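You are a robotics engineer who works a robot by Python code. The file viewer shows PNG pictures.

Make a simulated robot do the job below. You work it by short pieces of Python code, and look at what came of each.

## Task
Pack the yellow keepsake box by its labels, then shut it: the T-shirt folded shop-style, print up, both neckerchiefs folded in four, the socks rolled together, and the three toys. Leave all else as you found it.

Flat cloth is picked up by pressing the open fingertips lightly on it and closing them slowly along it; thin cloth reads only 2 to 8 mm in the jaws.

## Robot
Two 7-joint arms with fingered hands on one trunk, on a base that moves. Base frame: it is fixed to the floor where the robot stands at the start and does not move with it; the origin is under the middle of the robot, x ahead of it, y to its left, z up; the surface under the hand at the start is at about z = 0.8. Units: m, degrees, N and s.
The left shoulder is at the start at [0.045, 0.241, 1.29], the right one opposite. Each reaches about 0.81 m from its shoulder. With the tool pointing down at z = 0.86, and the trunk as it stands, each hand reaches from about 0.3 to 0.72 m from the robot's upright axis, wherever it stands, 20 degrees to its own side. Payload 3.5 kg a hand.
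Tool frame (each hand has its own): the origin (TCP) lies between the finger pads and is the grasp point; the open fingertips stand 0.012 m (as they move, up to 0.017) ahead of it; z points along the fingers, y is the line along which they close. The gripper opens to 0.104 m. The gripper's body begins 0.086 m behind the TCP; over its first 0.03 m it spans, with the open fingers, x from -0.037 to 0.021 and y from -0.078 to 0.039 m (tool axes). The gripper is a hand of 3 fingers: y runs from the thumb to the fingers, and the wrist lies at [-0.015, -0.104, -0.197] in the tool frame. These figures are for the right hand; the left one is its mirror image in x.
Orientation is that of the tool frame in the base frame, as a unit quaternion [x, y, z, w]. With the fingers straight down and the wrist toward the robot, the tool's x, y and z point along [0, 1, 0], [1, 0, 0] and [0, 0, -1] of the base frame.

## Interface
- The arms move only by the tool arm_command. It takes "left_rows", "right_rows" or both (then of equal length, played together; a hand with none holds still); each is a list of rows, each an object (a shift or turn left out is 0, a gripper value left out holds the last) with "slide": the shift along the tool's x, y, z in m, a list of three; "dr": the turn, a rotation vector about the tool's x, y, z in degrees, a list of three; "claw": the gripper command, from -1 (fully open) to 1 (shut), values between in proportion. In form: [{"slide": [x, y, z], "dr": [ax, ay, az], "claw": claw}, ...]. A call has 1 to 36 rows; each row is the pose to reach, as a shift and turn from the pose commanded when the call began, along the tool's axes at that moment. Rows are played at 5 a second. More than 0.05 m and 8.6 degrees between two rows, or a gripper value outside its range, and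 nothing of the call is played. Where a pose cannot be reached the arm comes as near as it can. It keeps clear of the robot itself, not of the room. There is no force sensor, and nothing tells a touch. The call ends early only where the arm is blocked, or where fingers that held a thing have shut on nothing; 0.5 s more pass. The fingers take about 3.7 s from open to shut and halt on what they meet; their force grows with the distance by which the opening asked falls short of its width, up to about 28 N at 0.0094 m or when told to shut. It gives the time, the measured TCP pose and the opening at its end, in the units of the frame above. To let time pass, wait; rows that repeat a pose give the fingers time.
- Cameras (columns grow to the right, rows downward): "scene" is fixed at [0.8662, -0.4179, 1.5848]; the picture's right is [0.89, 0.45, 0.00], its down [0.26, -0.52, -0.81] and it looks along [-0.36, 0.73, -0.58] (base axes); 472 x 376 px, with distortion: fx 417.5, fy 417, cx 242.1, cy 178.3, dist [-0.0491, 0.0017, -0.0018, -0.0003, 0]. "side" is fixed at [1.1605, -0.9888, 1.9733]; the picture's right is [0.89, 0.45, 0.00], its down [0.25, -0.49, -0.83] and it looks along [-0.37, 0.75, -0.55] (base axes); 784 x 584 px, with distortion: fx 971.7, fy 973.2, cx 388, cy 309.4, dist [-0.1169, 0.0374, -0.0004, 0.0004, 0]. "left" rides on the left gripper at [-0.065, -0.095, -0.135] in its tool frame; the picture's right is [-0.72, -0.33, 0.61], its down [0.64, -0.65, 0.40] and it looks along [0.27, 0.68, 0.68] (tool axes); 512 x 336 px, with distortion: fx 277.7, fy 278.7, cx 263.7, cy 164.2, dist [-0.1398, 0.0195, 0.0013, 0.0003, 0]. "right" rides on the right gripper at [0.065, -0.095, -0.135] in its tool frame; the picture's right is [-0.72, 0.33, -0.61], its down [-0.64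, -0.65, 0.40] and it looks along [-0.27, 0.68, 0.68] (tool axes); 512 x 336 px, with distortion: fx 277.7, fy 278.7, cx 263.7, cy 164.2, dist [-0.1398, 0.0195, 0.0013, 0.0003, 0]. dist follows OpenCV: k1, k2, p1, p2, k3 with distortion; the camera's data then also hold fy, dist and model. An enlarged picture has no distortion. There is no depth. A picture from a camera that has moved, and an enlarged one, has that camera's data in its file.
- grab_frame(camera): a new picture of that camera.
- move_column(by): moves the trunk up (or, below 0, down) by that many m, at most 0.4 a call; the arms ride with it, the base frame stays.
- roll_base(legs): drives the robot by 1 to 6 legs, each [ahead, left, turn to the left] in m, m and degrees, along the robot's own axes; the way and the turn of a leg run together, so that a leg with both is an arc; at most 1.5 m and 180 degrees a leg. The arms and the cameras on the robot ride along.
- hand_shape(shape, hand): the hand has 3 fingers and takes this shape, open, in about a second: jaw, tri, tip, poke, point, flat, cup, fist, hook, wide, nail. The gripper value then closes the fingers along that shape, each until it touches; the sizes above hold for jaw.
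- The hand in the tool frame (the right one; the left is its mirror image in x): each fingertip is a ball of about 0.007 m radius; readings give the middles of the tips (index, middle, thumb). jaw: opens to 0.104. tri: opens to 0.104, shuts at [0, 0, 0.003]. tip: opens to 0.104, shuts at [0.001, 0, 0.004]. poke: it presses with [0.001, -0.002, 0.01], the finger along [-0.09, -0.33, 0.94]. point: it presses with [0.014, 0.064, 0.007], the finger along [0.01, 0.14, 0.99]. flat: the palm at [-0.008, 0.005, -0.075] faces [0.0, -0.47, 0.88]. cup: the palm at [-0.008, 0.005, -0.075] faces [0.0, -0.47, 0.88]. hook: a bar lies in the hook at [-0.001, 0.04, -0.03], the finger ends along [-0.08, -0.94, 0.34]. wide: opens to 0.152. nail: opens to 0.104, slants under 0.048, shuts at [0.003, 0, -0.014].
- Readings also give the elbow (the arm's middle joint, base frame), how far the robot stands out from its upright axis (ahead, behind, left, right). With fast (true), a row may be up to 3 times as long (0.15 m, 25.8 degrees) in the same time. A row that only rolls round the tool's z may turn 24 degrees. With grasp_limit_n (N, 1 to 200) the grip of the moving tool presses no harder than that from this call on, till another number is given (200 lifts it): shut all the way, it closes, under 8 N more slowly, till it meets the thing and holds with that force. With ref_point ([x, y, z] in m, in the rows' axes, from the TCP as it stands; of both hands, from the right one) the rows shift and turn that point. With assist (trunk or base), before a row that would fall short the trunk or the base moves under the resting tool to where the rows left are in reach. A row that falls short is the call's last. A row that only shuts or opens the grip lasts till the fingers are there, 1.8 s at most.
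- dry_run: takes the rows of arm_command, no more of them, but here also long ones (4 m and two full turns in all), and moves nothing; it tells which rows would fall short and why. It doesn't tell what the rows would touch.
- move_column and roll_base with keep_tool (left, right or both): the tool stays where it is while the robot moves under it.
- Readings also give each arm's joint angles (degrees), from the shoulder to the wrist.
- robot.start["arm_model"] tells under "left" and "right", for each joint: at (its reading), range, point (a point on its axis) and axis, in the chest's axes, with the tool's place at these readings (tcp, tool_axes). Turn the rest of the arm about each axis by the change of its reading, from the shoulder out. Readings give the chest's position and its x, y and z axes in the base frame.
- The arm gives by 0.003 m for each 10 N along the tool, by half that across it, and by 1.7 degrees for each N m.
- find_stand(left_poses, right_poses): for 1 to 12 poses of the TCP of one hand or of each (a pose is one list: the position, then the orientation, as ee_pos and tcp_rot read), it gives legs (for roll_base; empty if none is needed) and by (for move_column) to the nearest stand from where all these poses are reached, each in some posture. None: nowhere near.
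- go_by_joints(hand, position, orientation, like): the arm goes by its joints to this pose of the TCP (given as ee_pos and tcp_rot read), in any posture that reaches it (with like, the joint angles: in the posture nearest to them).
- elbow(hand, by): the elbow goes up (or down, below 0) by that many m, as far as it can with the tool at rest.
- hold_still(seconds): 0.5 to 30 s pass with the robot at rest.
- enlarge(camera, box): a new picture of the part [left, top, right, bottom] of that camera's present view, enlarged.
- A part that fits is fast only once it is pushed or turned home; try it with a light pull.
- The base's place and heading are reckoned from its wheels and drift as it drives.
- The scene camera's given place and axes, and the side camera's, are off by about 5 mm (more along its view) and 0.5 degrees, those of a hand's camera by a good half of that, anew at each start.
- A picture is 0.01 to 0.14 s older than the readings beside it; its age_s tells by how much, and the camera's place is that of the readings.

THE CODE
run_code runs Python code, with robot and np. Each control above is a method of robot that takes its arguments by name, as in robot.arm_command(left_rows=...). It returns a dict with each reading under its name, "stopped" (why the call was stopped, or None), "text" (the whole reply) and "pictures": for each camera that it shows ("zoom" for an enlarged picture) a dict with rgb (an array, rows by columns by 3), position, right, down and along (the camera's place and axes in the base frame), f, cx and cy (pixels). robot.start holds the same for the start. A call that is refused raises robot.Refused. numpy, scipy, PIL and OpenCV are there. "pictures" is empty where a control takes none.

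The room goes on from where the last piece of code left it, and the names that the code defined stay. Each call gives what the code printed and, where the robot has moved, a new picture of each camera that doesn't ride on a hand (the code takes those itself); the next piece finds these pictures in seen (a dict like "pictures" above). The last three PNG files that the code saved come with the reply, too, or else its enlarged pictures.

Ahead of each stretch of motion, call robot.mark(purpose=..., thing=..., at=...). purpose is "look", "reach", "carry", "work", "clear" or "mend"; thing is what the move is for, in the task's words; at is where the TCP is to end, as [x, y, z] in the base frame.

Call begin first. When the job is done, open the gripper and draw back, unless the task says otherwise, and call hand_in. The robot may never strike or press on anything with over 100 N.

Request:
begin()

```text
The code runs in /workdir/runs/start0.
clock: 0.0
left_ee_pos: [0.4844, 0.296, 1.1919]
left_tcp_rot: [0.706, 0.708, -0.002, -0.001]
left_gripper_width: 0.1036
left_shape: jaw
left_fingertips: [[-0.0053, 0.0583, 0.0032], [0.0112, 0.0593, 0.0039], [-0.0001, -0.0587, 0.0014]]
left_joint angles: [69.9, 56.3, -38.6, 115.9, 61.7, -98.4, 43.2]
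left_elbow: [0.22, 0.482, 1.236]
right_ee_pos: [0.4531, -0.1352, 1.2404]
right_tcp_rot: [0.707, 0.707, 0.0, 0.0]
right_gripper_width: 0.1036
right_shape: jaw
right_fingertips: [[0.0063, 0.0578, 0.003], [-0.0117, 0.0591, 0.0036], [-0.0005, -0.0589, 0.0023]]
right_joint angles: [108.2, 39.6, -76.2, 117.7, -106.0, 97.0, -104.9]
right_elbow: [0.286, -0.411, 1.358]
trunk travel left (down, up): [-0.385, 0.369]
robot x, y, heading: [-0.0004, 0.0006, -0.3]
stands out: [0.56, 0.24, 0.56, 0.48]
chest position: [0.0251, -0.0, 1.291]
chest axes: [[0.9976, 0.0, -0.0695], [0.0, 1.0, 0.0], [0.0695, 0.0, 0.9976]]
at 0 s; pictures: scene, side
```

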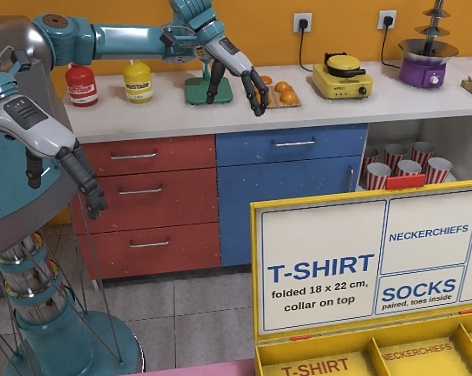

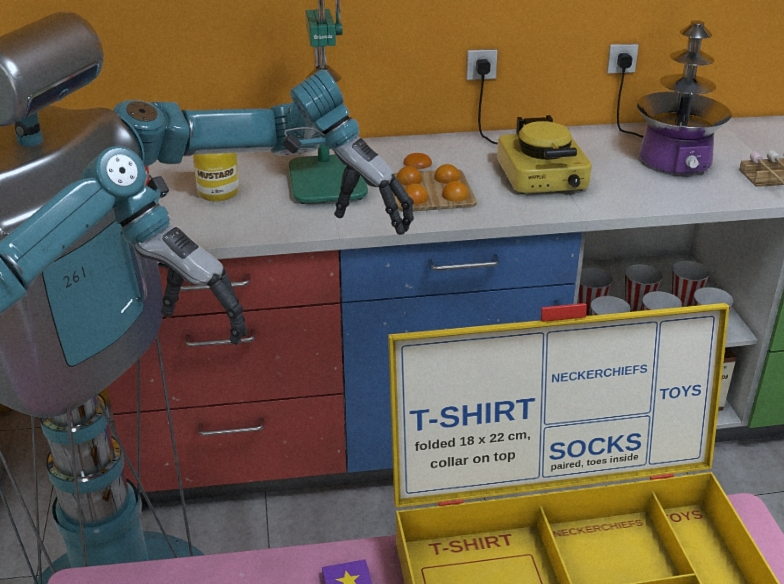

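```python
from PIL import Image
import json
print(robot.start.keys())
print(robot.start['arm_model'])
print(robot.start['text'])
for c in ['left','right']:
    r=robot.grab_frame(camera=c)
    p=r['pictures'][c]
    print({k:v for k,v in p.items() if k!='rgb'})
    Image.fromarray(p['rgb']).resize((1024,672),Image.LANCZOS).save(f'{c}.png')
```

```text
dict_keys(['stopped', 'text', 'clock', 'left_ee_pos', 'left_tcp_rot', 'left_gripper_width', 'left_shape', 'left_fingertips', 'left_joint angles', 'left_elbow', 'right_ee_pos', 'right_tcp_rot', 'right_gripper_width', 'right_shape', 'right_fingertips', 'right_joint angles', 'right_elbow', 'trunk travel left (down, up)', 'robot x, y, heading', 'stands out', 'chest position', 'chest axes', 'pictures', 'arm_model'])
{'left': {'at': [69.92, 56.33, -38.62, 115.91, 61.7, -98.41, 43.2], 'range': [[-66.0, 170.0], [-23.0, 147.0], [-147.0, 147.0], [2.0, 144.0], [-164.0, 164.0], [-115.0, 115.0], [-172.0, 172.0]], 'point': [[0.02, 0.1735, 0.0], [0.02, 0.2405, 0.0], [0.0671, 0.3158, -0.0172], [0.1988, 0.4816, -0.0414], [0.262, 0.4386, 0.0125], [0.3477, 0.3109, 0.1229], [0.3837, 0.3109, 0.0813]], 'axis': [[0.0, -1.0, 0.0], [0.3433, 0.0, 0.9392], [-0.5208, -0.8322, 0.1903], [0.3965, -0.4332, -0.8094], [-0.4525, 0.6749, -0.5829], [-0.5153, -0.7314, -0.4468], [-0.6538, -0.0016, 0.7567]], 'slides': [False, False, False, False, False, False, False], 'tcp': [0.4651, 0.296, -0.0669], 'tool_axes': [[-0.0038, 1.0, -0.0011], [0.9978, 0.0038, 0.0668], [0.0668, -0.0009, -0.9978]]}, 'right': {'at': [108.18, 39.55, -76.15, 117.72, -105.98, 97.03, -104.92], 'range': [[-66.0, 170.0], [-23.0, 147.0], [-147.0, 147.0], [2.0, 144.0], [-164.0, 164.0], [-115.0, 115.0], [-172.0, 172.0]], 'point': [[0.02, -0.1735, 0.0], [0.02, -0.2405, 0.0], [0.0863, -0.2981, 0.0218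], [0.2557, -0.4111, 0.0846], [0.2912, -0.3318, 0.1195], [0.3127, -0.1503, 0.1688], [0.3487, -0.1503, 0.1273]], 'axis': [[0.0, -1.0, 0.0], [0.312, 0.0, -0.9501], [0.7325, -0.6368, 0.2406], [-0.4478, -0.1845, 0.8749], [0.1132, 0.9589, 0.2602], [-0.7294, 0.258, -0.6336], [0.6558, -0.0001, -0.755]], 'slides': [False, False, False, False, False, False, False], 'tcp': [0.4305, -0.1352, -0.0207], 'tool_axes': [[0.0005, 1.0, 0.0003], [0.9976, -0.0006, 0.0694], [0.0694, 0.0002, -0.9976]]}}
clock: 0.0
left_ee_pos: [0.4844, 0.296, 1.1919]
left_tcp_rot: [0.706, 0.708, -0.002, -0.001]
left_gripper_width: 0.1036
left_shape: jaw
left_fingertips: [[-0.0053, 0.0583, 0.0032], [0.0112, 0.0593, 0.0039], [-0.0001, -0.0587, 0.0014]]
left_joint angles: [69.9, 56.3, -38.6, 115.9, 61.7, -98.4, 43.2]
left_elbow: [0.22, 0.482, 1.236]
right_ee_pos: [0.4531, -0.1352, 1.2404]
right_tcp_rot: [0.707, 0.707, 0.0, 0.0]
right_gripper_width: 0.1036
right_shape: jaw
right_fingertips: [[0.0063, 0.0578, 0.003], [-0.0117, 0.0591, 0.0036], [-0.0005, -0.0589, 0.0023]]
right_joint angles: [108.2, 39.6, -76.2, 117.7, -106.0, 97.0, -104.9]
right_elbow: [0.286, -0.411, 1.358]
trunk travel left (down, up): [-0.385, 0.369]
robot x, y, heading: [-0.0004, 0.0006, -0.3]
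stands out: [0.56, 0.24, 0.56, 0.48]
chest position: [0.0251, -0.0, 1.291]
chest axes: [[0.9976, 0.0, -0.0695], [0.0, 1.0, 0.0], [0.0695, 0.0, 0.9976]]
{'position': array([0.39  , 0.232 , 1.3272]), 'right': array([-0.3244, -0.7203, -0.6131]), 'down': array([-0.6568,  0.638 , -0.4021]), 'along': array([ 0.6807,  0.2722, -0.6801]), 'f': 277.7, 'cx': 263.7, 'cy': 164.2, 'fy': 278.7, 'dist': array([-0.1398,  0.0195,  0.0013,  0.0003,  0.    ]), 'model': 'radial', 'age_s': 0.093}
{'position': array([ 0.3593, -0.0707,  1.3747]), 'right': array([ 0.3263, -0.7201,  0.6123]), 'down': array([-0.6524, -0.6404, -0.4053]), 'along': array([ 0.6839, -0.2673, -0.6788]), 'f': 277.7, 'cx': 263.7, 'cy': 164.2, 'fy': 278.7, 'dist': array([-0.1398,  0.0195,  0.0013,  0.0003,  0.    ]), 'model': 'radial', 'age_s': 0.109}
at 0 s; pictures: left.png, right.png
```

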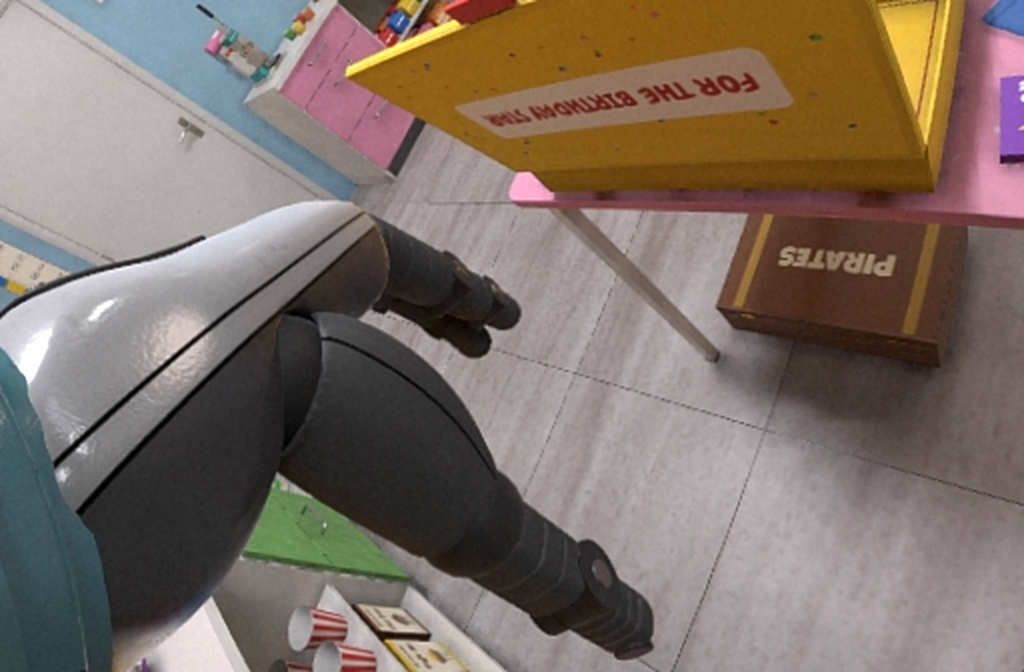

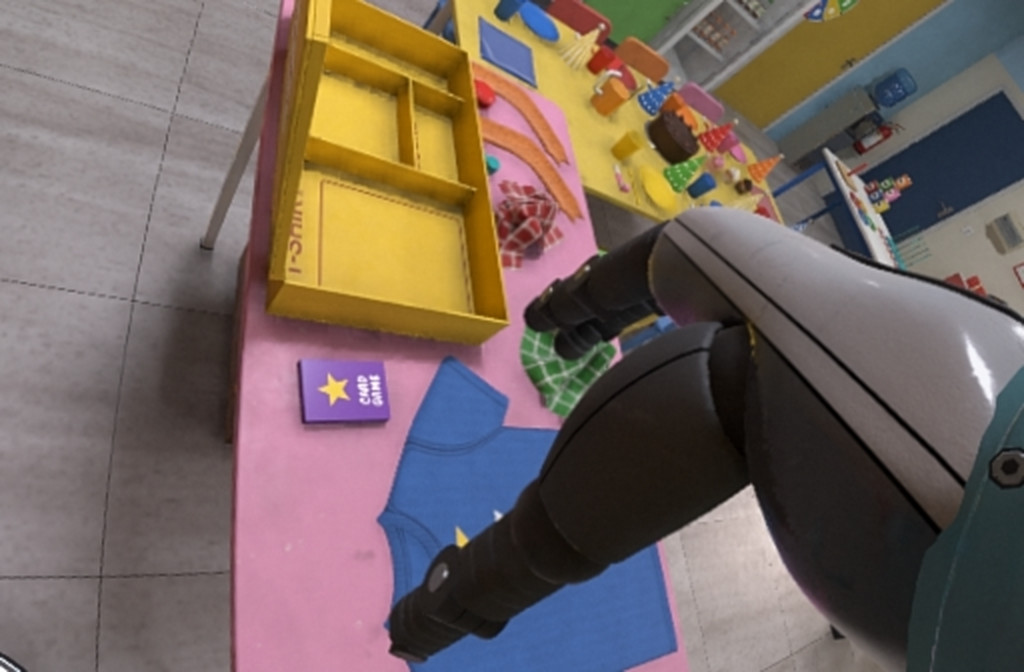

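```python
import cv2
from scipy.spatial.transform import Rotation as Rot
np.set_printoptions(precision=4,suppress=True)
def camR(p): return np.array([p['right'],p['down'],p['along']])
def camK(p): return np.array([[p['f'],0,p['cx']],[0,p.get('fy',p['f']),p['cy']],[0,0,1.]])
def camD(p):
    d=p.get('dist',None)
    return np.zeros(5) if d is None else np.array(d,float)
def proj(p,X):
    X=np.atleast_2d(np.array(X,float)); c=(X-p['position'])@camR(p).T
    z=np.where(c[:,2]>1e-3,c[:,2],np.nan)
    x=c[:,0]/z;y=c[:,1]/z;k1,k2,p1,p2,k3=camD(p);r2=x*x+y*y
    r2=np.where(r2>3.0,np.nan,r2)
    f=1+k1*r2+k2*r2*r2+k3*r2**3
    xd=x*f+2*p1*x*y+p2*(r2+2*x*x);yd=y*f+p1*(r2+2*y*y)+2*p2*x*y
    K=camK(p)
    return np.stack([K[0,0]*xd+K[0,2],K[1,1]*yd+K[1,2]],1)
def ray(p,uv):
    u=cv2.undistortPointsIter(np.array(uv,float).reshape(-1,1,2),camK(p),camD(p),None,None,(cv2.TERM_CRITERIA_COUNT|cv2.TERM_CRITERIA_EPS,50,1e-9)).reshape(-1,2)
    d=np.c_[u,np.ones(len(u))]@camR(p)
    return d/np.linalg.norm(d,axis=1,keepdims=True)
def onz(p,uv,z):
    d=ray(p,uv); t=(z-p['position'][2])/d[:,2]
    return p['position']+d*t[:,None]
def tri(obs):
    A=np.zeros((3,3));b=np.zeros(3)
    for p,uv in obs:
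        d=ray(p,[uv])[0];M=np.eye(3)-np.outer(d,d);A+=M;b+=M@p['position']
    X=np.linalg.solve(A,b)
    return X,[float(np.linalg.norm(np.cross(ray(p,[uv])[0],X-p['position']))) for p,uv in obs]
def topview(p,z,x0,x1,y0,y1,res=0.002,grid=0.1):
    # picture: right=+x, up=+y
    xs=np.arange(x0,x1,res);ys=np.arange(y1,y0,-res)
    XX,YY=np.meshgrid(xs,ys)
    uv=proj(p,np.c_[XX.ravel(),YY.ravel(),np.full(XX.size,z)])
    uv=np.nan_to_num(uv,nan=-10).astype(np.float32)
    im=cv2.remap(p['rgb'],uv[:,0].reshape(XX.shape),uv[:,1].reshape(XX.shape),cv2.INTER_CUBIC)
    im=np.ascontiguousarray(im)
    if grid:
        ov=im.copy()
        for gx in np.arange(np.ceil(x0/grid)*grid,x1,grid):
            c=int(round((gx-x0)/res));cv2.line(ov,(c,0),(c,im.shape[0]),(255,255,255),1)
        for gy in np.arange(np.ceil(y0/grid)*grid,y1,grid):
            c=int(round((y1-gy)/res));cv2.line(ov,(0,c),(im.shape[1],c),(255,255,255),1)
        im=cv2.addWeighted(im,0.75,ov,0.25,0)
        for gx in np.arange(np.ceil(x0/grid)*grid,x1,grid):
            c=int(round((gx-x0)/res));cv2.putText(im,f'{gx:.2f}',(c+2,12),0,0.4,(0,255,255),1)
        for gy in np.arange(np.ceil(y0/grid)*grid,y1,grid):
            c=int(round((y1-gy)/res));cv2.putText(im,f'{gy:.2f}',(2,c-2),0,0.4,(0,255,255),1)
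    return im
def save(im,n,s=1):
    I=Image.fromarray(im)
    if s!=1:I=I.resize((int(I.width*s),int(I.height*s)),Image.LANCZOS)
    I.save(n)
def grab(c): return robot.grab_frame(camera=c)['pictures'][c]
P0={c:grab(c) for c in ['left','right','scene','side']}
save(topview(P0['right'],0.8,0.1,1.8,-1.0,0.4),'t_right.png')
save(topview(P0['side'],0.8,0.1,1.8,-1.0,0.4),'t_side.png')
save(topview(P0['left'],0.8,0.1,1.8,-1.0,0.4),'t_left.png')
```

```text
at 0 s; pictures: t_right.png, t_side.png, t_left.png
```

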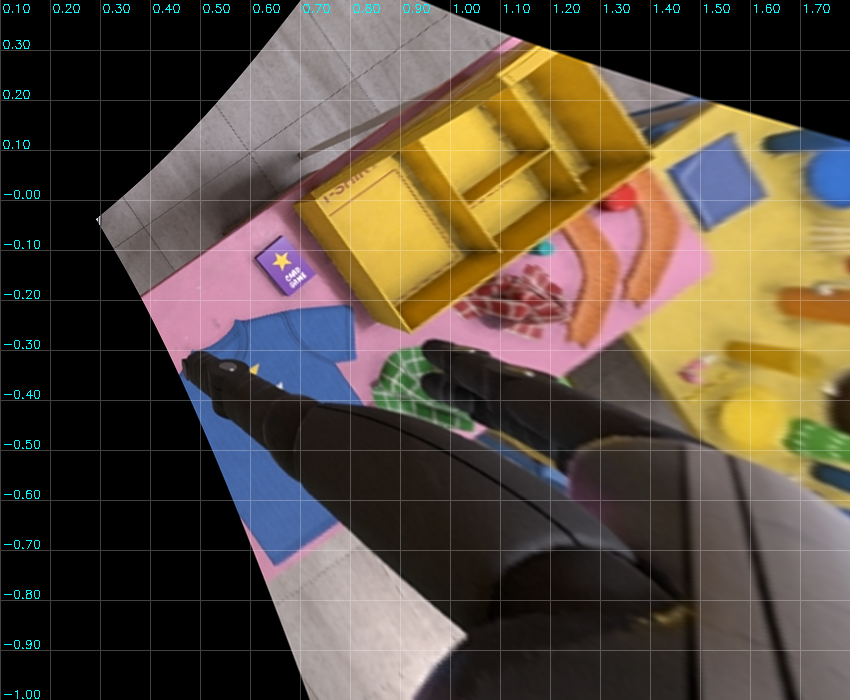

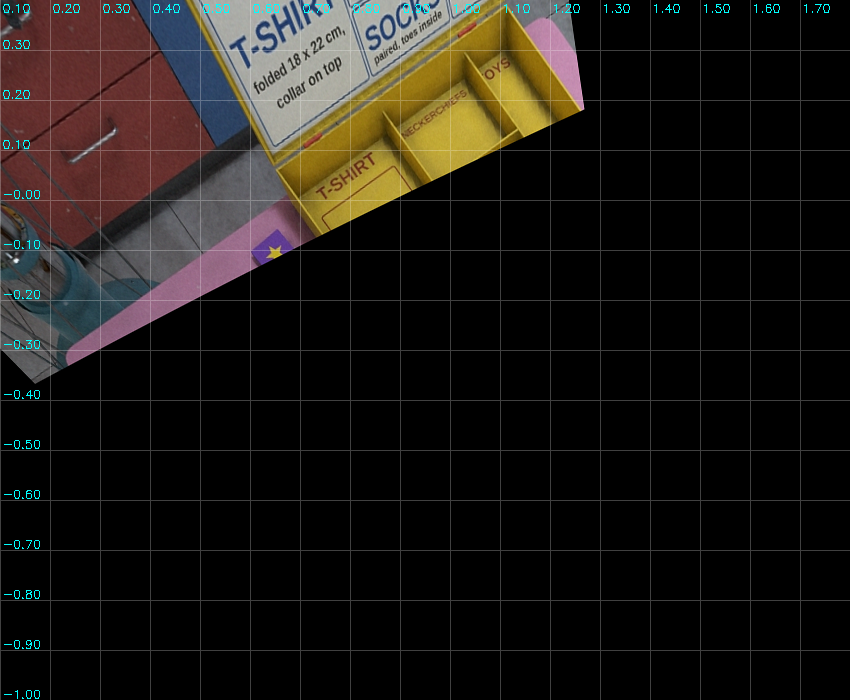

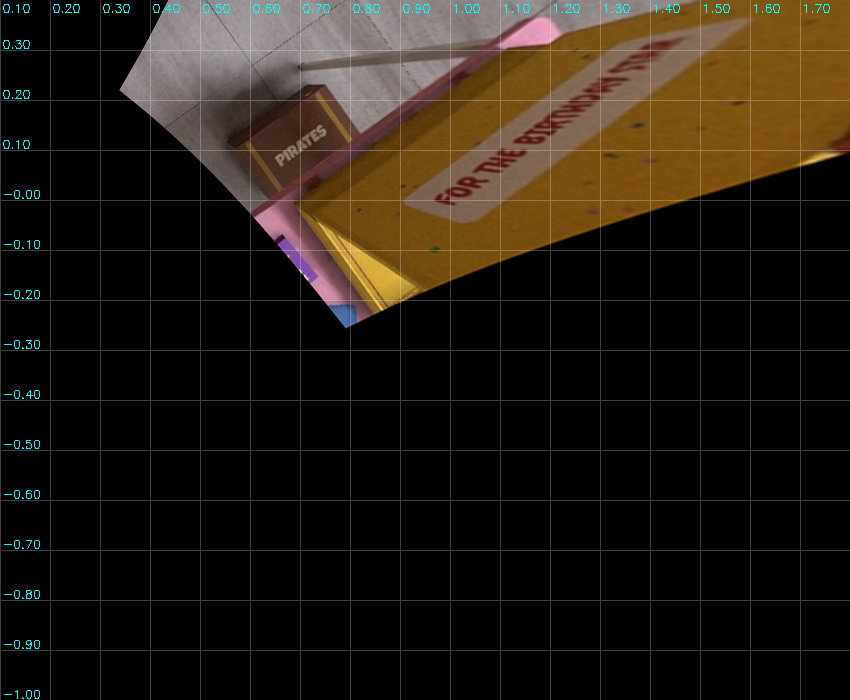

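```python
r=robot.enlarge(camera='right',box=[200,10,330,140]); z=r['pictures']['zoom']; print(z['rgb'].shape,{k:v for k,v in z.items() if k!='rgb'}); save(z['rgb'],'z1.png')
r=robot.enlarge(camera='right',box=[230,110,360,240]); z=r['pictures']['zoom']; save(z['rgb'],'z2.png')
r=robot.enlarge(camera='side',box=[380,290,784,584]); z=r['pictures']['zoom']; print(z['rgb'].shape); save(z['rgb'],'z3.png')
```

```text
(333, 512, 3) {'position': array([ 0.3593, -0.0707,  1.3747]), 'right': array([ 0.3263, -0.7201,  0.6123]), 'down': array([-0.6524, -0.6404, -0.4053]), 'along': array([ 0.6839, -0.2673, -0.6788]), 'f': 667.2, 'cx': 252.6, 'cy': 390.8, 'age_s': 0.109}
(585, 784, 3)
at 0 s; pictures: z1.png, z2.png, z3.png
```

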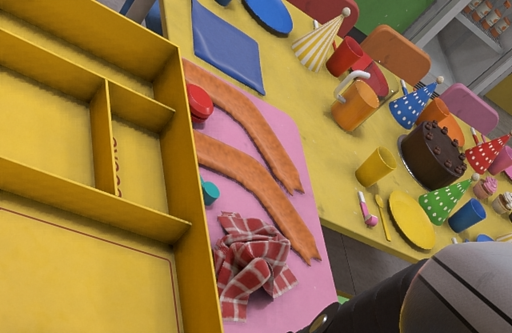

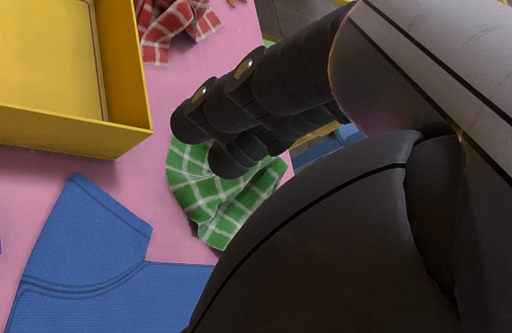

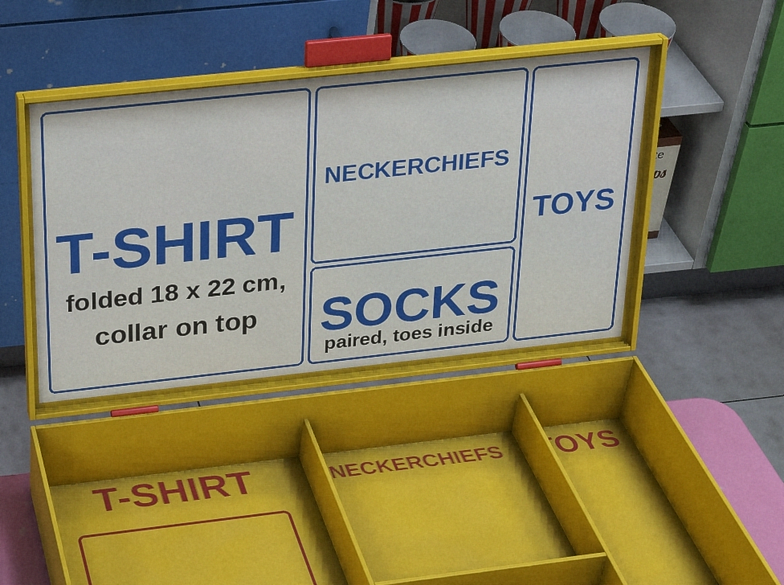

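```python
AM=robot.start['arm_model']
ST=dict(robot.start)
def Rq(q): return Rot.from_quat(q).as_matrix()
def fk_chest(h,q):
    m=AM[h];R=np.eye(3);t=np.zeros(3);pts=[];axs=[]
    for i in range(7):
        a=np.array(m['axis'][i]);a/=np.linalg.norm(a);p=np.array(m['point'][i])
        pts.append(R@p+t);axs.append(R@a)
        Ri=Rot.from_rotvec(a*np.radians(q[i]-m['at'][i])).as_matrix()
        t=t+R@(p-Ri@p);R=R@Ri
    T=np.array(m['tool_axes']).T
    return R@np.array(m['tcp'])+t,R@T,np.array(pts),np.array(axs)
def chest(st=None):
    st=st or ST
    return np.array(st['chest position']),np.array(st['chest axes']).T
for h in ['left','right']:
    p,R,pts,_=fk_chest(h,ST[h+'_joint angles']);c,C=chest()
    print(h,C@p+c,ST[h+'_ee_pos'],(C@R).round(3),C@pts[3]+c)
r=robot.dry_run(right_rows=[{'dr':[0,0,80]}])
print(r['text'])
# height by star and box corners
for c,box in [('side',[300,540,420,584]),('right',[130,160,220,230])]:
    z=robot.enlarge(camera=c,box=box)['pictures']['zoom'];P0[c+'_z']=z;save(z['rgb'],c+'_z.png')
```

```text
left [0.4845 0.2958 1.1919] [0.4844, 0.296, 1.1919] [[-0.004  1.    -0.003]
 [ 1.     0.003 -0.001]
 [-0.001 -0.003 -1.   ]] [0.2206 0.4815 1.2358]
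right [ 0.4534 -0.1356  1.2404] [0.4531, -0.1352, 1.2404] [[ 0.002  1.     0.   ]
 [ 1.    -0.002  0.   ]
 [ 0.001  0.    -1.   ]] [ 0.2859 -0.4113  1.3577]
every row is in reach
right fingertips at the last pose, as now bent (base frame): [[0.469, -0.191, 1.237], [0.452, -0.195, 1.236], [0.443, -0.077, 1.238]]
at 0 s; pictures: scene, side, side_z.png, right_z.png
```

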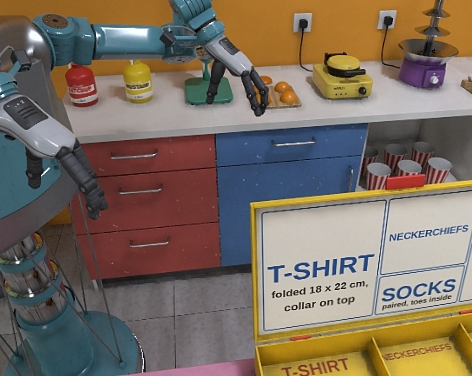

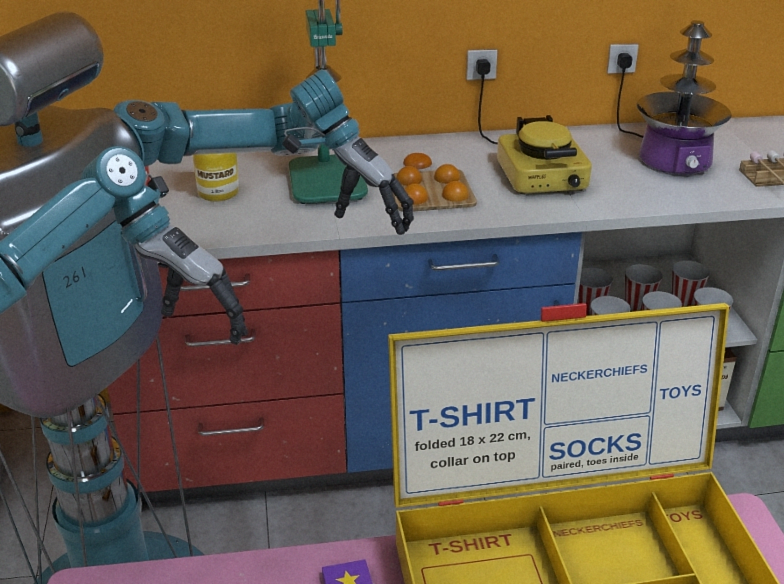

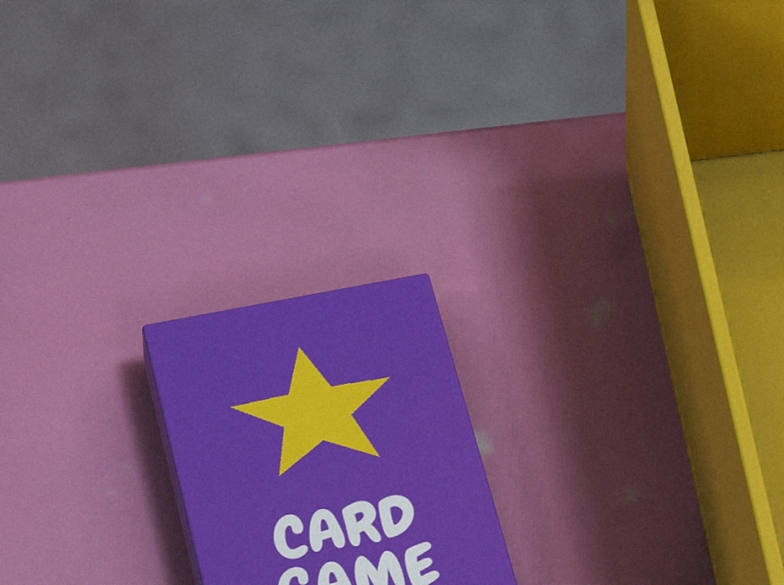

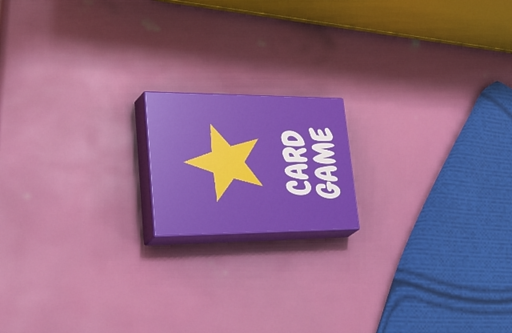

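```python
a,b=P0['side_z'],P0['right_z']
for u,v in [((144,326),(153,236)),((428,274),(145,92)),((300,347),(185,163)),((279,476),(217,203)),((380,457),(263,185))]:
    print(tri([(a,u),(b,v)]))
print(onz(b,[(145,245),(135,102)],0.8))
print(onz(P0['side'],[(50,578),(62,568),(392,536),(745,494),(765,503)],0.8))
print(onz(P0['right'],np.array([(232,660),(237,400),(283,5),(690,665),(622,350),(600,250),(565,115),(540,95)])/2,0.8))
# floor things
print(onz(P0['right'],np.array([(833,635),(700,660),(690,520),(850,660),(206,247)])/2,0.0))
print(onz(P0['side'],[(130,505),(345,487),(600,460)],0.0))
```

```text
(array([ 0.607 , -0.1145,  0.8136]), [0.0016474302606012399, 0.001647430260601241])
(array([ 0.6602, -0.0708,  0.814 ]), [0.002143317025563995, 0.0021433170255640457])
(array([ 0.6436, -0.1049,  0.8146]), [0.0022328182776825446, 0.002232818277682587])
(array([ 0.6482, -0.1282,  0.7951]), [0.004050195841169209, 0.004050195841169328])
(array([ 0.6687, -0.1326,  0.8111]), [0.013025133863117154, 0.013025133863117032])
[[ 0.6063 -0.1164  0.8   ]
 [ 0.6589 -0.0721  0.8   ]]
[[ 0.2325 -0.3201  0.8   ]
 [ 0.2353 -0.2951  0.8   ]
 [ 0.6704  0.0065  0.8   ]
 [ 1.1764  0.36    0.8   ]
 [ 1.212   0.3526  0.8   ]]
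[[ 0.3873 -0.187   0.8   ]
 [ 0.5847 -0.049   0.8   ]
 [ 1.1142  0.3176  0.8   ]
 [ 0.6396 -0.766   0.8   ]
 [ 1.0553 -0.4754  0.8   ]
 [ 1.2294 -0.3589  0.8   ]
 [ 1.5172 -0.1503  0.8   ]
 [ 1.4992 -0.0806  0.8   ]]
[[ 1.5705 -2.7752  0.    ]
 [ 1.0677 -1.7839 -0.    ]
 [ 1.5486 -1.6025  0.    ]
 [ 1.5153 -2.9608  0.    ]
 [ 1.1718  0.307   0.    ]]
[[-0.3829  0.4515  0.    ]
 [ 0.1292  0.7962 -0.    ]
 [ 0.7608  1.2371  0.    ]]
at 0 s; pictures: none, as the robot has not moved
```

```python
CMD={}
def sync(r,hands=('left','right')):
    for h in hands: CMD[h]=(np.array(r[h+'_ee_pos'],float),Rq(r[h+'_tcp_rot']))
def upd(r):
    for k,v in r.items():
        if k not in('pictures',): ST[k]=v
sync(ST)
CLAW={'left':-1.,'right':-1.}
def claw_of(w): return float(np.clip(1-2*w/0.104,-1,1))
def slerpR(R0,R1,t): return R0@Rot.from_rotvec(Rot.from_matrix(R0.T@R1).as_rotvec()*t).as_matrix()
def angR(R0,R1): return np.degrees(np.linalg.norm(Rot.from_matrix(R0.T@R1).as_rotvec()))
def mkrows(h,poses):
    p0,R0=CMD[h];rows=[]
    for ps in poses:
        p,R=ps[0],ps[1]
        row={'slide':[float(x) for x in R0.T@(np.array(p)-p0)],'dr':[float(x) for x in np.degrees(Rot.from_matrix(R0.T@R).as_rotvec())]}
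        if len(ps)>2 and ps[2] is not None: row['claw']=float(np.clip(ps[2],-1,1))
        rows.append(row)
    return rows
def play(left=None,right=None,verbose=True,**kw):
    tr={h:t for h,t in(('left',left),('right',right)) if t}
    n=max(len(t) for t in tr.values())
    for h in tr: tr[h]=list(tr[h])+[tr[h][-1]]*(n-len(tr[h]))
    nch=int(np.ceil(n/36));step=int(np.ceil(n/nch))
    for i in range(0,n,step):
        args={h+'_rows':mkrows(h,t[i:i+step]) for h,t in tr.items()}
        r=robot.arm_command(**args,**kw);upd(r)
        for h,t in tr.items():
            l=t[i:i+step][-1];CMD[h]=(np.array(l[0],float),l[1])
            for ps in t[i:i+step]:
                if len(ps)>2 and ps[2] is not None: CLAW[h]=ps[2]
        if r['stopped']:
            print('STOPPED',r['stopped']);print(r['text']);sync(r,tr.keys());return r
    if verbose:
        for h in tr:
            print(h,'err mm',((np.array(r[h+'_ee_pos'])-CMD[h][0])*1000).round(1),'ang',round(angR(Rq(r[h+'_tcp_rot']),CMD[h][1]),1),'w',r[h+'_gripper_width'],'q',r[h+'_joint angles'])
    return r
def line(p0,R0,p1,R1,n=None,v=0.04,w=7.5,c0=None,c1=None):
    p0=np.array(p0,float);p1=np.array(p1,float)
    if n is None: n=max(1,int(np.ceil(max(np.linalg.norm(p1-p0)/v,angR(R0,R1)/w))))
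    return [(p0+(p1-p0)*t,slerpR(R0,R1,t),None if c1 is None else (c1 if c0 is None else c0+(c1-c0)*t)) for t in np.arange(1,n+1)/n]
def Rz(d): return Rot.from_euler('z',d,degrees=True).as_matrix()
p,R=CMD['right']
R1=Rz(-95)@R
print(robot.dry_run(right_rows=mkrows('right',[(p,R1)]))['text'])
robot.mark(purpose='look',thing='the way round the table',at=[float(x) for x in p])
r=play(right=line(p,R,p,R1))
print(r['text'])
P1=grab('right');save(P1['rgb'],'right.png',2)
save(topview(P1,0.0,-1.5,2.0,-2.8,0.3,res=0.004,grid=0.5),'floor.png')
```

```text
every row is in reach
right fingertips at the last pose, as now bent (base frame): [[0.454, -0.194, 1.237], [0.437, -0.193, 1.236], [0.458, -0.076, 1.238]]
right err mm [ 0.  -0.1  0.4] ang 0.1 w 0.1036 q [133.8, 7.9, -118.4, 81.6, -63.6, 112.1, -27.6]
clock: 3.0
left_ee_pos: [0.4847, 0.296, 1.1918]
left_tcp_rot: [0.706, 0.708, -0.001, -0.001]
left_gripper_width: 0.1036
left_shape: jaw
left_fingertips: [[-0.0053, 0.0583, 0.0032], [0.0112, 0.0593, 0.0039], [-0.0001, -0.0587, 0.0014]]
left_joint angles: [69.9, 56.3, -38.6, 115.9, 61.7, -98.4, 43.2]
left_elbow: [0.22, 0.482, 1.236]
right_ee_pos: [0.4531, -0.1353, 1.2408]
right_tcp_rot: [0.999, -0.044, 0.001, 0.0]
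right_gripper_width: 0.1036
right_shape: jaw
right_fingertips: [[0.0063, 0.0578, 0.003], [-0.0117, 0.0591, 0.0036], [-0.0005, -0.0589, 0.0023]]
right_joint angles: [133.8, 7.9, -118.4, 81.6, -63.6, 112.1, -27.6]
right_elbow: [0.286, -0.257, 1.473]
right joints allow a turn about the tool's z of: [50.0, -140.0]
trunk travel left (down, up): [-0.385, 0.369]
robot x, y, heading: [-0.0003, 0.0006, -0.3]
stands out: [0.56, 0.24, 0.56, 0.33]
chest position: [0.0253, 0.0001, 1.2912]
chest axes: [[0.9976, 0.0, -0.0696], [0.0, 1.0, -0.0001], [0.0696, 0.0001, 0.9976]]
at 3 s; pictures: scene, side, right.png, floor.png
```

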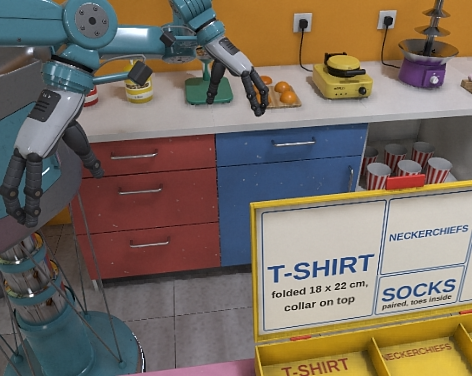

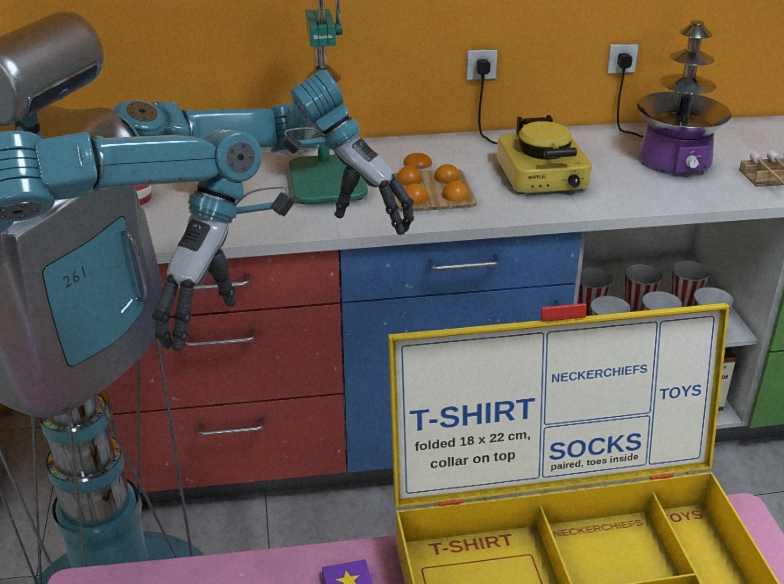

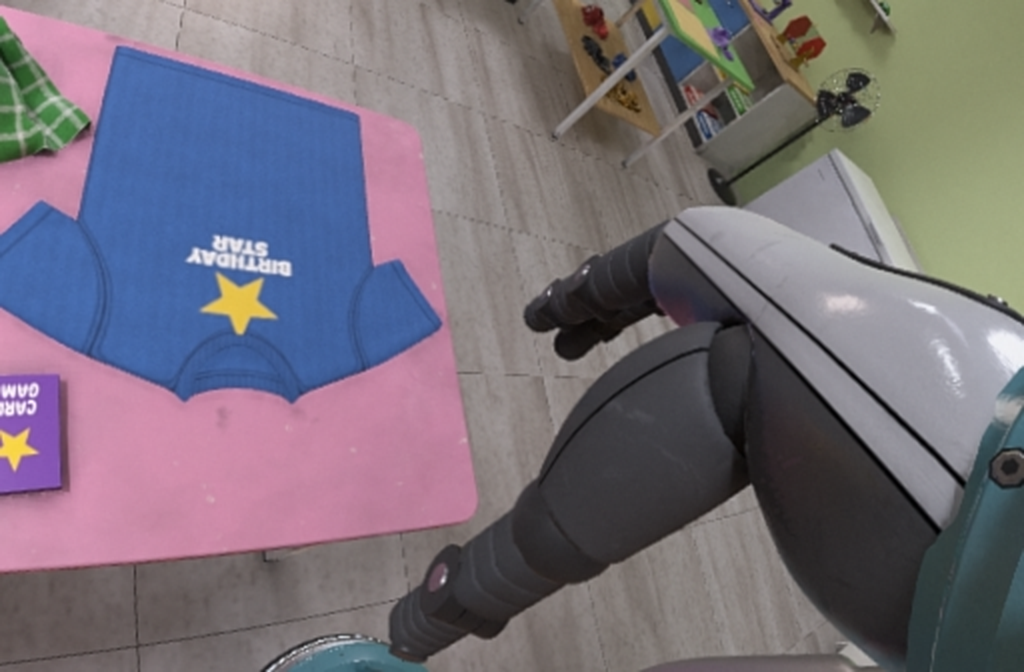

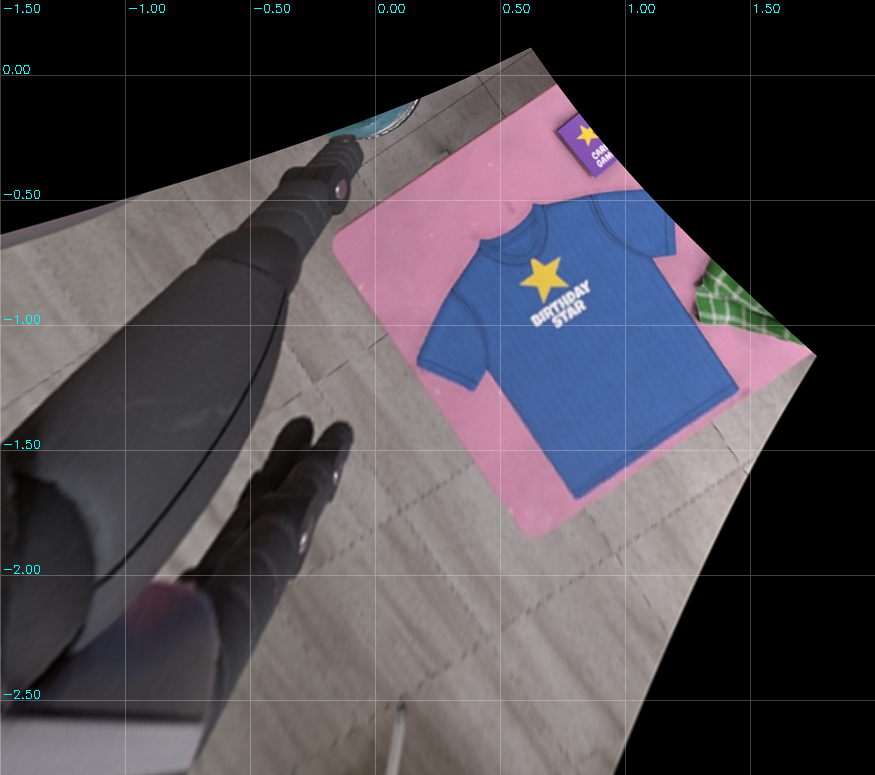

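```python
TH=34.7;TO=np.array([0.566,-0.817,0.0])
def T2B(X): return np.array(X,float)@Rz(TH).T+TO
def B2T(X): return (np.array(X,float)-TO)@Rz(TH)
def camT(p):
    q=dict(p);q['position']=B2T(p['position'])
    for k in('right','down','along'): q[k]=np.array(p[k])@Rz(TH)
    return q
def tv(p,z=0.8,a0=-0.05,a1=1.25,b0=-0.05,b1=0.67,res=0.00125,grid=0.1): return topview(camT(p),z,a0,a1,b0,b1,res,grid)
save(tv(P1,0.803,-0.05,0.7,-0.05,0.67,0.0008,0.05),'t1.png')
save(tv(P0['right'],0.803),'t0.png')
```

```text
at 3 s; pictures: t1.png, t0.png
```

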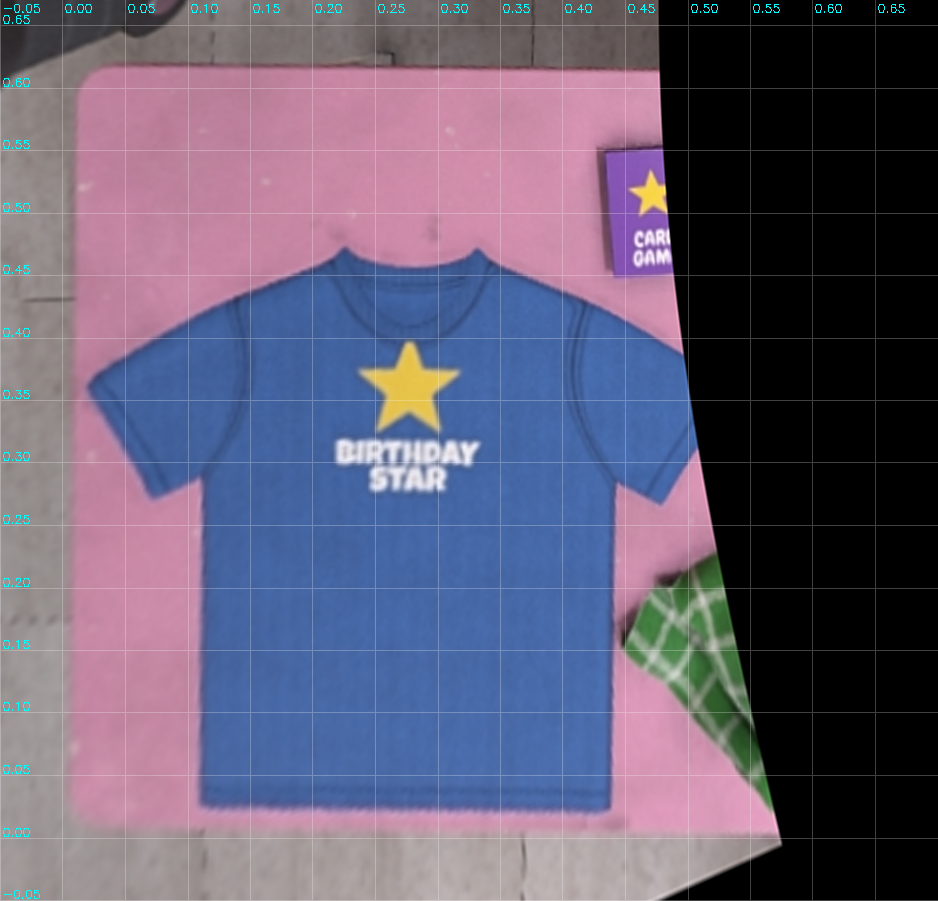

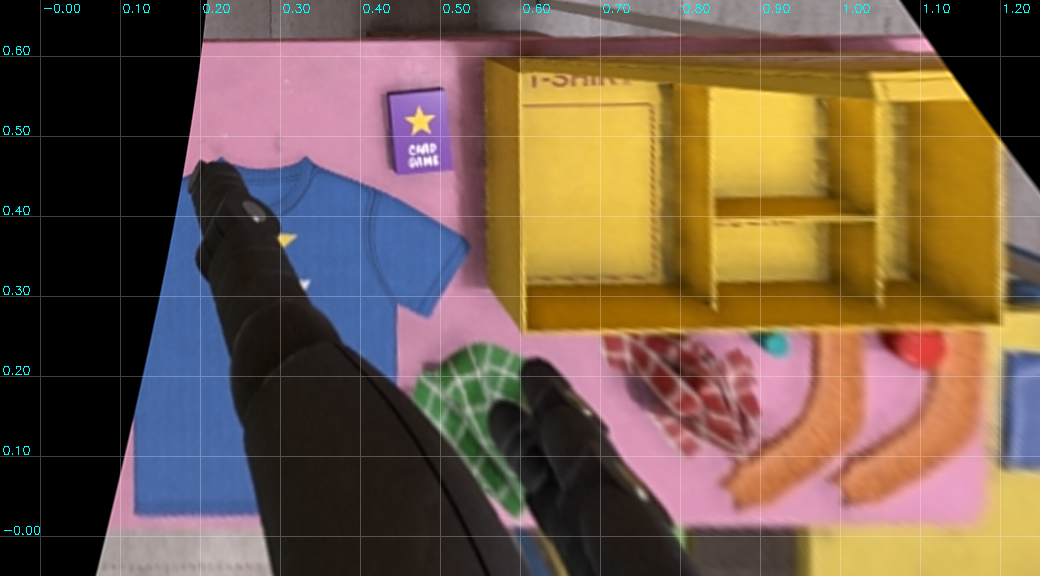

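```python
z=robot.enlarge(camera='right',box=[75,155,165,215])['pictures']['zoom'];save(z['rgb'],'z1.png',1.5)
z=robot.enlarge(camera='right',box=[0,40,110,112])['pictures']['zoom'];save(z['rgb'],'z2.png',1.5)
z=robot.enlarge(camera='side',box=[0,330,260,584])['pictures']['zoom'];save(z['rgb'],'z3.png',1)
```

```text
at 3 s; pictures: z1.png, z2.png, z3.png
```

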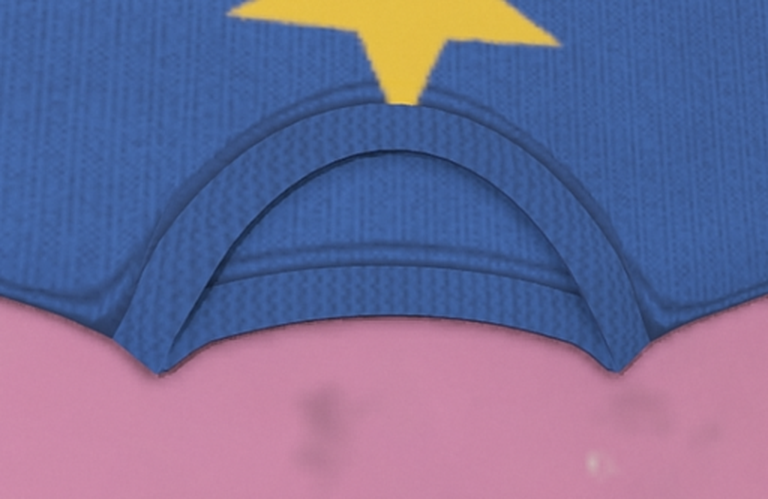

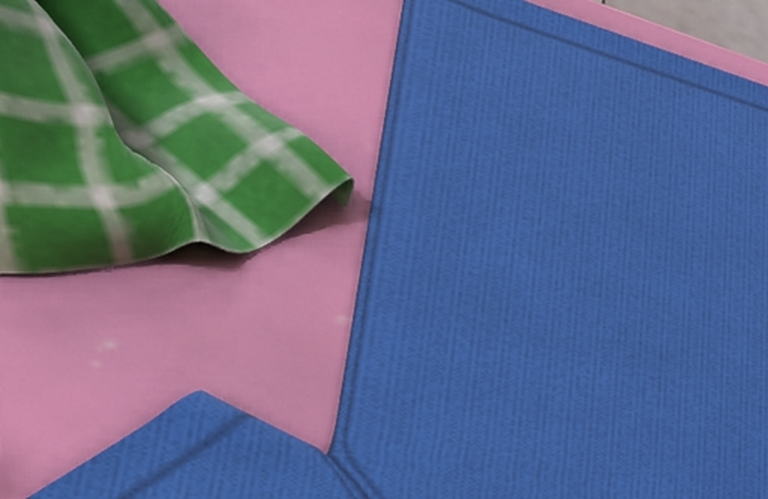

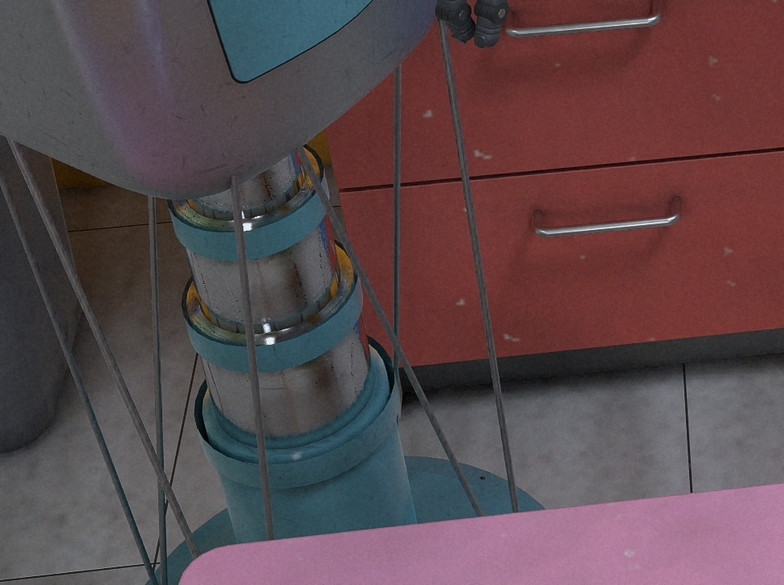

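```python
print('bin floor',onz(z,[(5,450),(45,432),(70,385),(82,325)],0.0))
# torso outline on plane through the axis
def onplane(p,uv,p0,n):
    d=ray(p,uv);t=((np.array(p0)-p['position'])@n)/(d@n);return p['position']+d*t[:,None]
n=np.array([0.76,-0.65,0]);
print('torso',onplane(z,[(165,198),(440,20),(5,135),(195,410),(400,370)],[0,0,0],n))
from scipy.optimize import least_squares
def tool(yaw=0,pitch=0,roll=0):
    # yaw: heading of tool y; pitch>0: fingers swing toward +y (forward); roll>0: fingers swing to the heading's left
    D=np.array([[0,1,0],[1,0,0],[0,0,-1.]]).T
    return Rz(yaw)@Rot.from_euler('y',-pitch,degrees=True).as_matrix()@Rot.from_euler('x',roll,degrees=True).as_matrix()@D
def ik(h,p,R,q0,c,C,reg=1e-4):
    lo,hi=np.array(AM[h]['range']).T;lo=lo+3;hi=hi-3
    pc=C.T@(np.array(p)-c);Rc=C.T@R;q0=np.clip(np.array(q0,float),lo+.1,hi-.1)
    def f(q):
        pp,RR,_,_=fk_chest(h,q)
        return np.r_[pp-pc,0.2*Rot.from_matrix(Rc.T@RR).as_rotvec(),reg*np.radians(q-q0)*10]
    s=least_squares(f,q0,bounds=(lo,hi),max_nfev=60)
    return s.x,np.linalg.norm(s.fun[:6])
c,C=chest()
for h,sg in(('left',1),('right',-1)):
    q=ST[h+'_joint angles'] if h=='left' else robot.start['right_joint angles']
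    for (x,zz,yaw,pit) in [(0.45,0.81,0,0),(0.45,1.1,0,15),(0.42,1.33,0,0),(0.42,1.33,0,20),(0.42,1.33,0,40),(0.42,1.33,20,30),(0.6,1.1,0,30),(0.76,0.95,0,30),(0.76,0.87,0,30),(0.68,0.81,0,0)]:
        q1,e=ik(h,[x,0.16*sg,zz],tool(-sg*yaw,pit),q,c,C);print(h,x,zz,yaw,pit,round(e*1000,1),q1.round(0))
```

```text
bin floor [[-0.7299  0.1768 -0.    ]
 [-0.7089  0.2208  0.    ]
 [-0.7423  0.2948  0.    ]
 [-0.8108  0.3832  0.    ]]
torso [[-0.04   -0.0468  0.8233]
 [ 0.1165  0.1363  0.9359]
 [-0.106  -0.124   0.9199]
 [-0.0531 -0.0621  0.5891]
 [ 0.0615  0.072   0.5703]]
left 0.45 0.81 0 0 0.0 [ 31.  35. -64. 100.   6. -64.  66.]
left 0.45 1.1 0 15 0.0 [  56.   42.  -55.  138.   23. -100.   67.]
left 0.42 1.33 0 0 0.0 [ 111.   38.  -60.  114.   82. -112.   70.]
left 0.42 1.33 0 20 0.0 [ 104.   41.  -54.  132.   64. -112.   75.]
left 0.42 1.33 0 40 21.2 [ 102.   41.  -58.  141.   46. -112.   77.]
left 0.42 1.33 20 30 0.0 [ 82.  47. -31. 139.  61. -96.  52.]
left 0.6 1.1 0 30 0.0 [ 56.  36. -55. 110.   6. -73.  60.]
left 0.76 0.95 0 30 0.1 [ 63.   6. -56.  31. -10. -22.  64.]
left 0.76 0.87 0 30 26.6 [ 63.  -1. -81.  11. -38. -13. 118.]
left 0.68 0.81 0 0 18.6 [ 61.  -2. -48.  11.  27. -27.  23.]
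right 0.45 0.81 0 0 3.8 [  88.   21. -144.   99. -161.   52.  -51.]
right 0.45 1.1 0 15 0.0 [  89.   50.  -91.  138. -148.   88.  -91.]
right 0.42 1.33 0 0 0.0 [ 118.   41.  -69.  114.  -94.  105. -110.]
right 0.42 1.33 0 20 0.0 [ 118.   46.  -69.  132. -110.  101. -101.]
right 0.42 1.33 0 40 21.2 [ 117.   46.  -74.  141. -128.  102.  -95.]
right 0.42 1.33 20 30 0.0 [ 109.   62.  -64.  139. -114.   76. -118.]
right 0.6 1.1 0 30 1.2 [ 122.   26. -142.  110. -161.   58.  -53.]
right 0.76 0.95 0 30 2.5 [  83.    2. -144.   30. -161.   20.  -54.]
right 0.76 0.87 0 30 28.7 [  68.   -5. -144.    8. -161.   13.  -55.]
right 0.68 0.81 0 0 18.6 [  65.   -1.  -91.   11. -117.   24. -150.]
at 3 s; pictures: none, as the robot has not moved
```

```python
def base():
    x,y,h=ST['robot x, y, heading'];return np.array([x,y,0.]),h
def roll(legs,**kw):
    r=robot.roll_base(legs=[[float(v) for v in l] for l in legs],**kw);upd(r);sync(r)
    b,h=base();print('stopped',r['stopped'],'base T',B2T(b)[:2],'head T',round(h-TH,1));return r
def mark(purpose,thing,atT): robot.mark(purpose=purpose,thing=thing,at=[float(round(v,3)) for v in T2B(atT)])
mark('reach','T-shirt',[0.09,0.585,1.24])
r=roll([[-0.266,-0.374,35.0]])
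P2={c:grab(c) for c in('left','right')}
save(np.vstack([P2['left']['rgb'],P2['right']['rgb']]),'hands.png',1.5)
```

```text
stopped None base T [-0.3489  0.7277] head T 0.7
at 6 s; pictures: scene, side, hands.png
```

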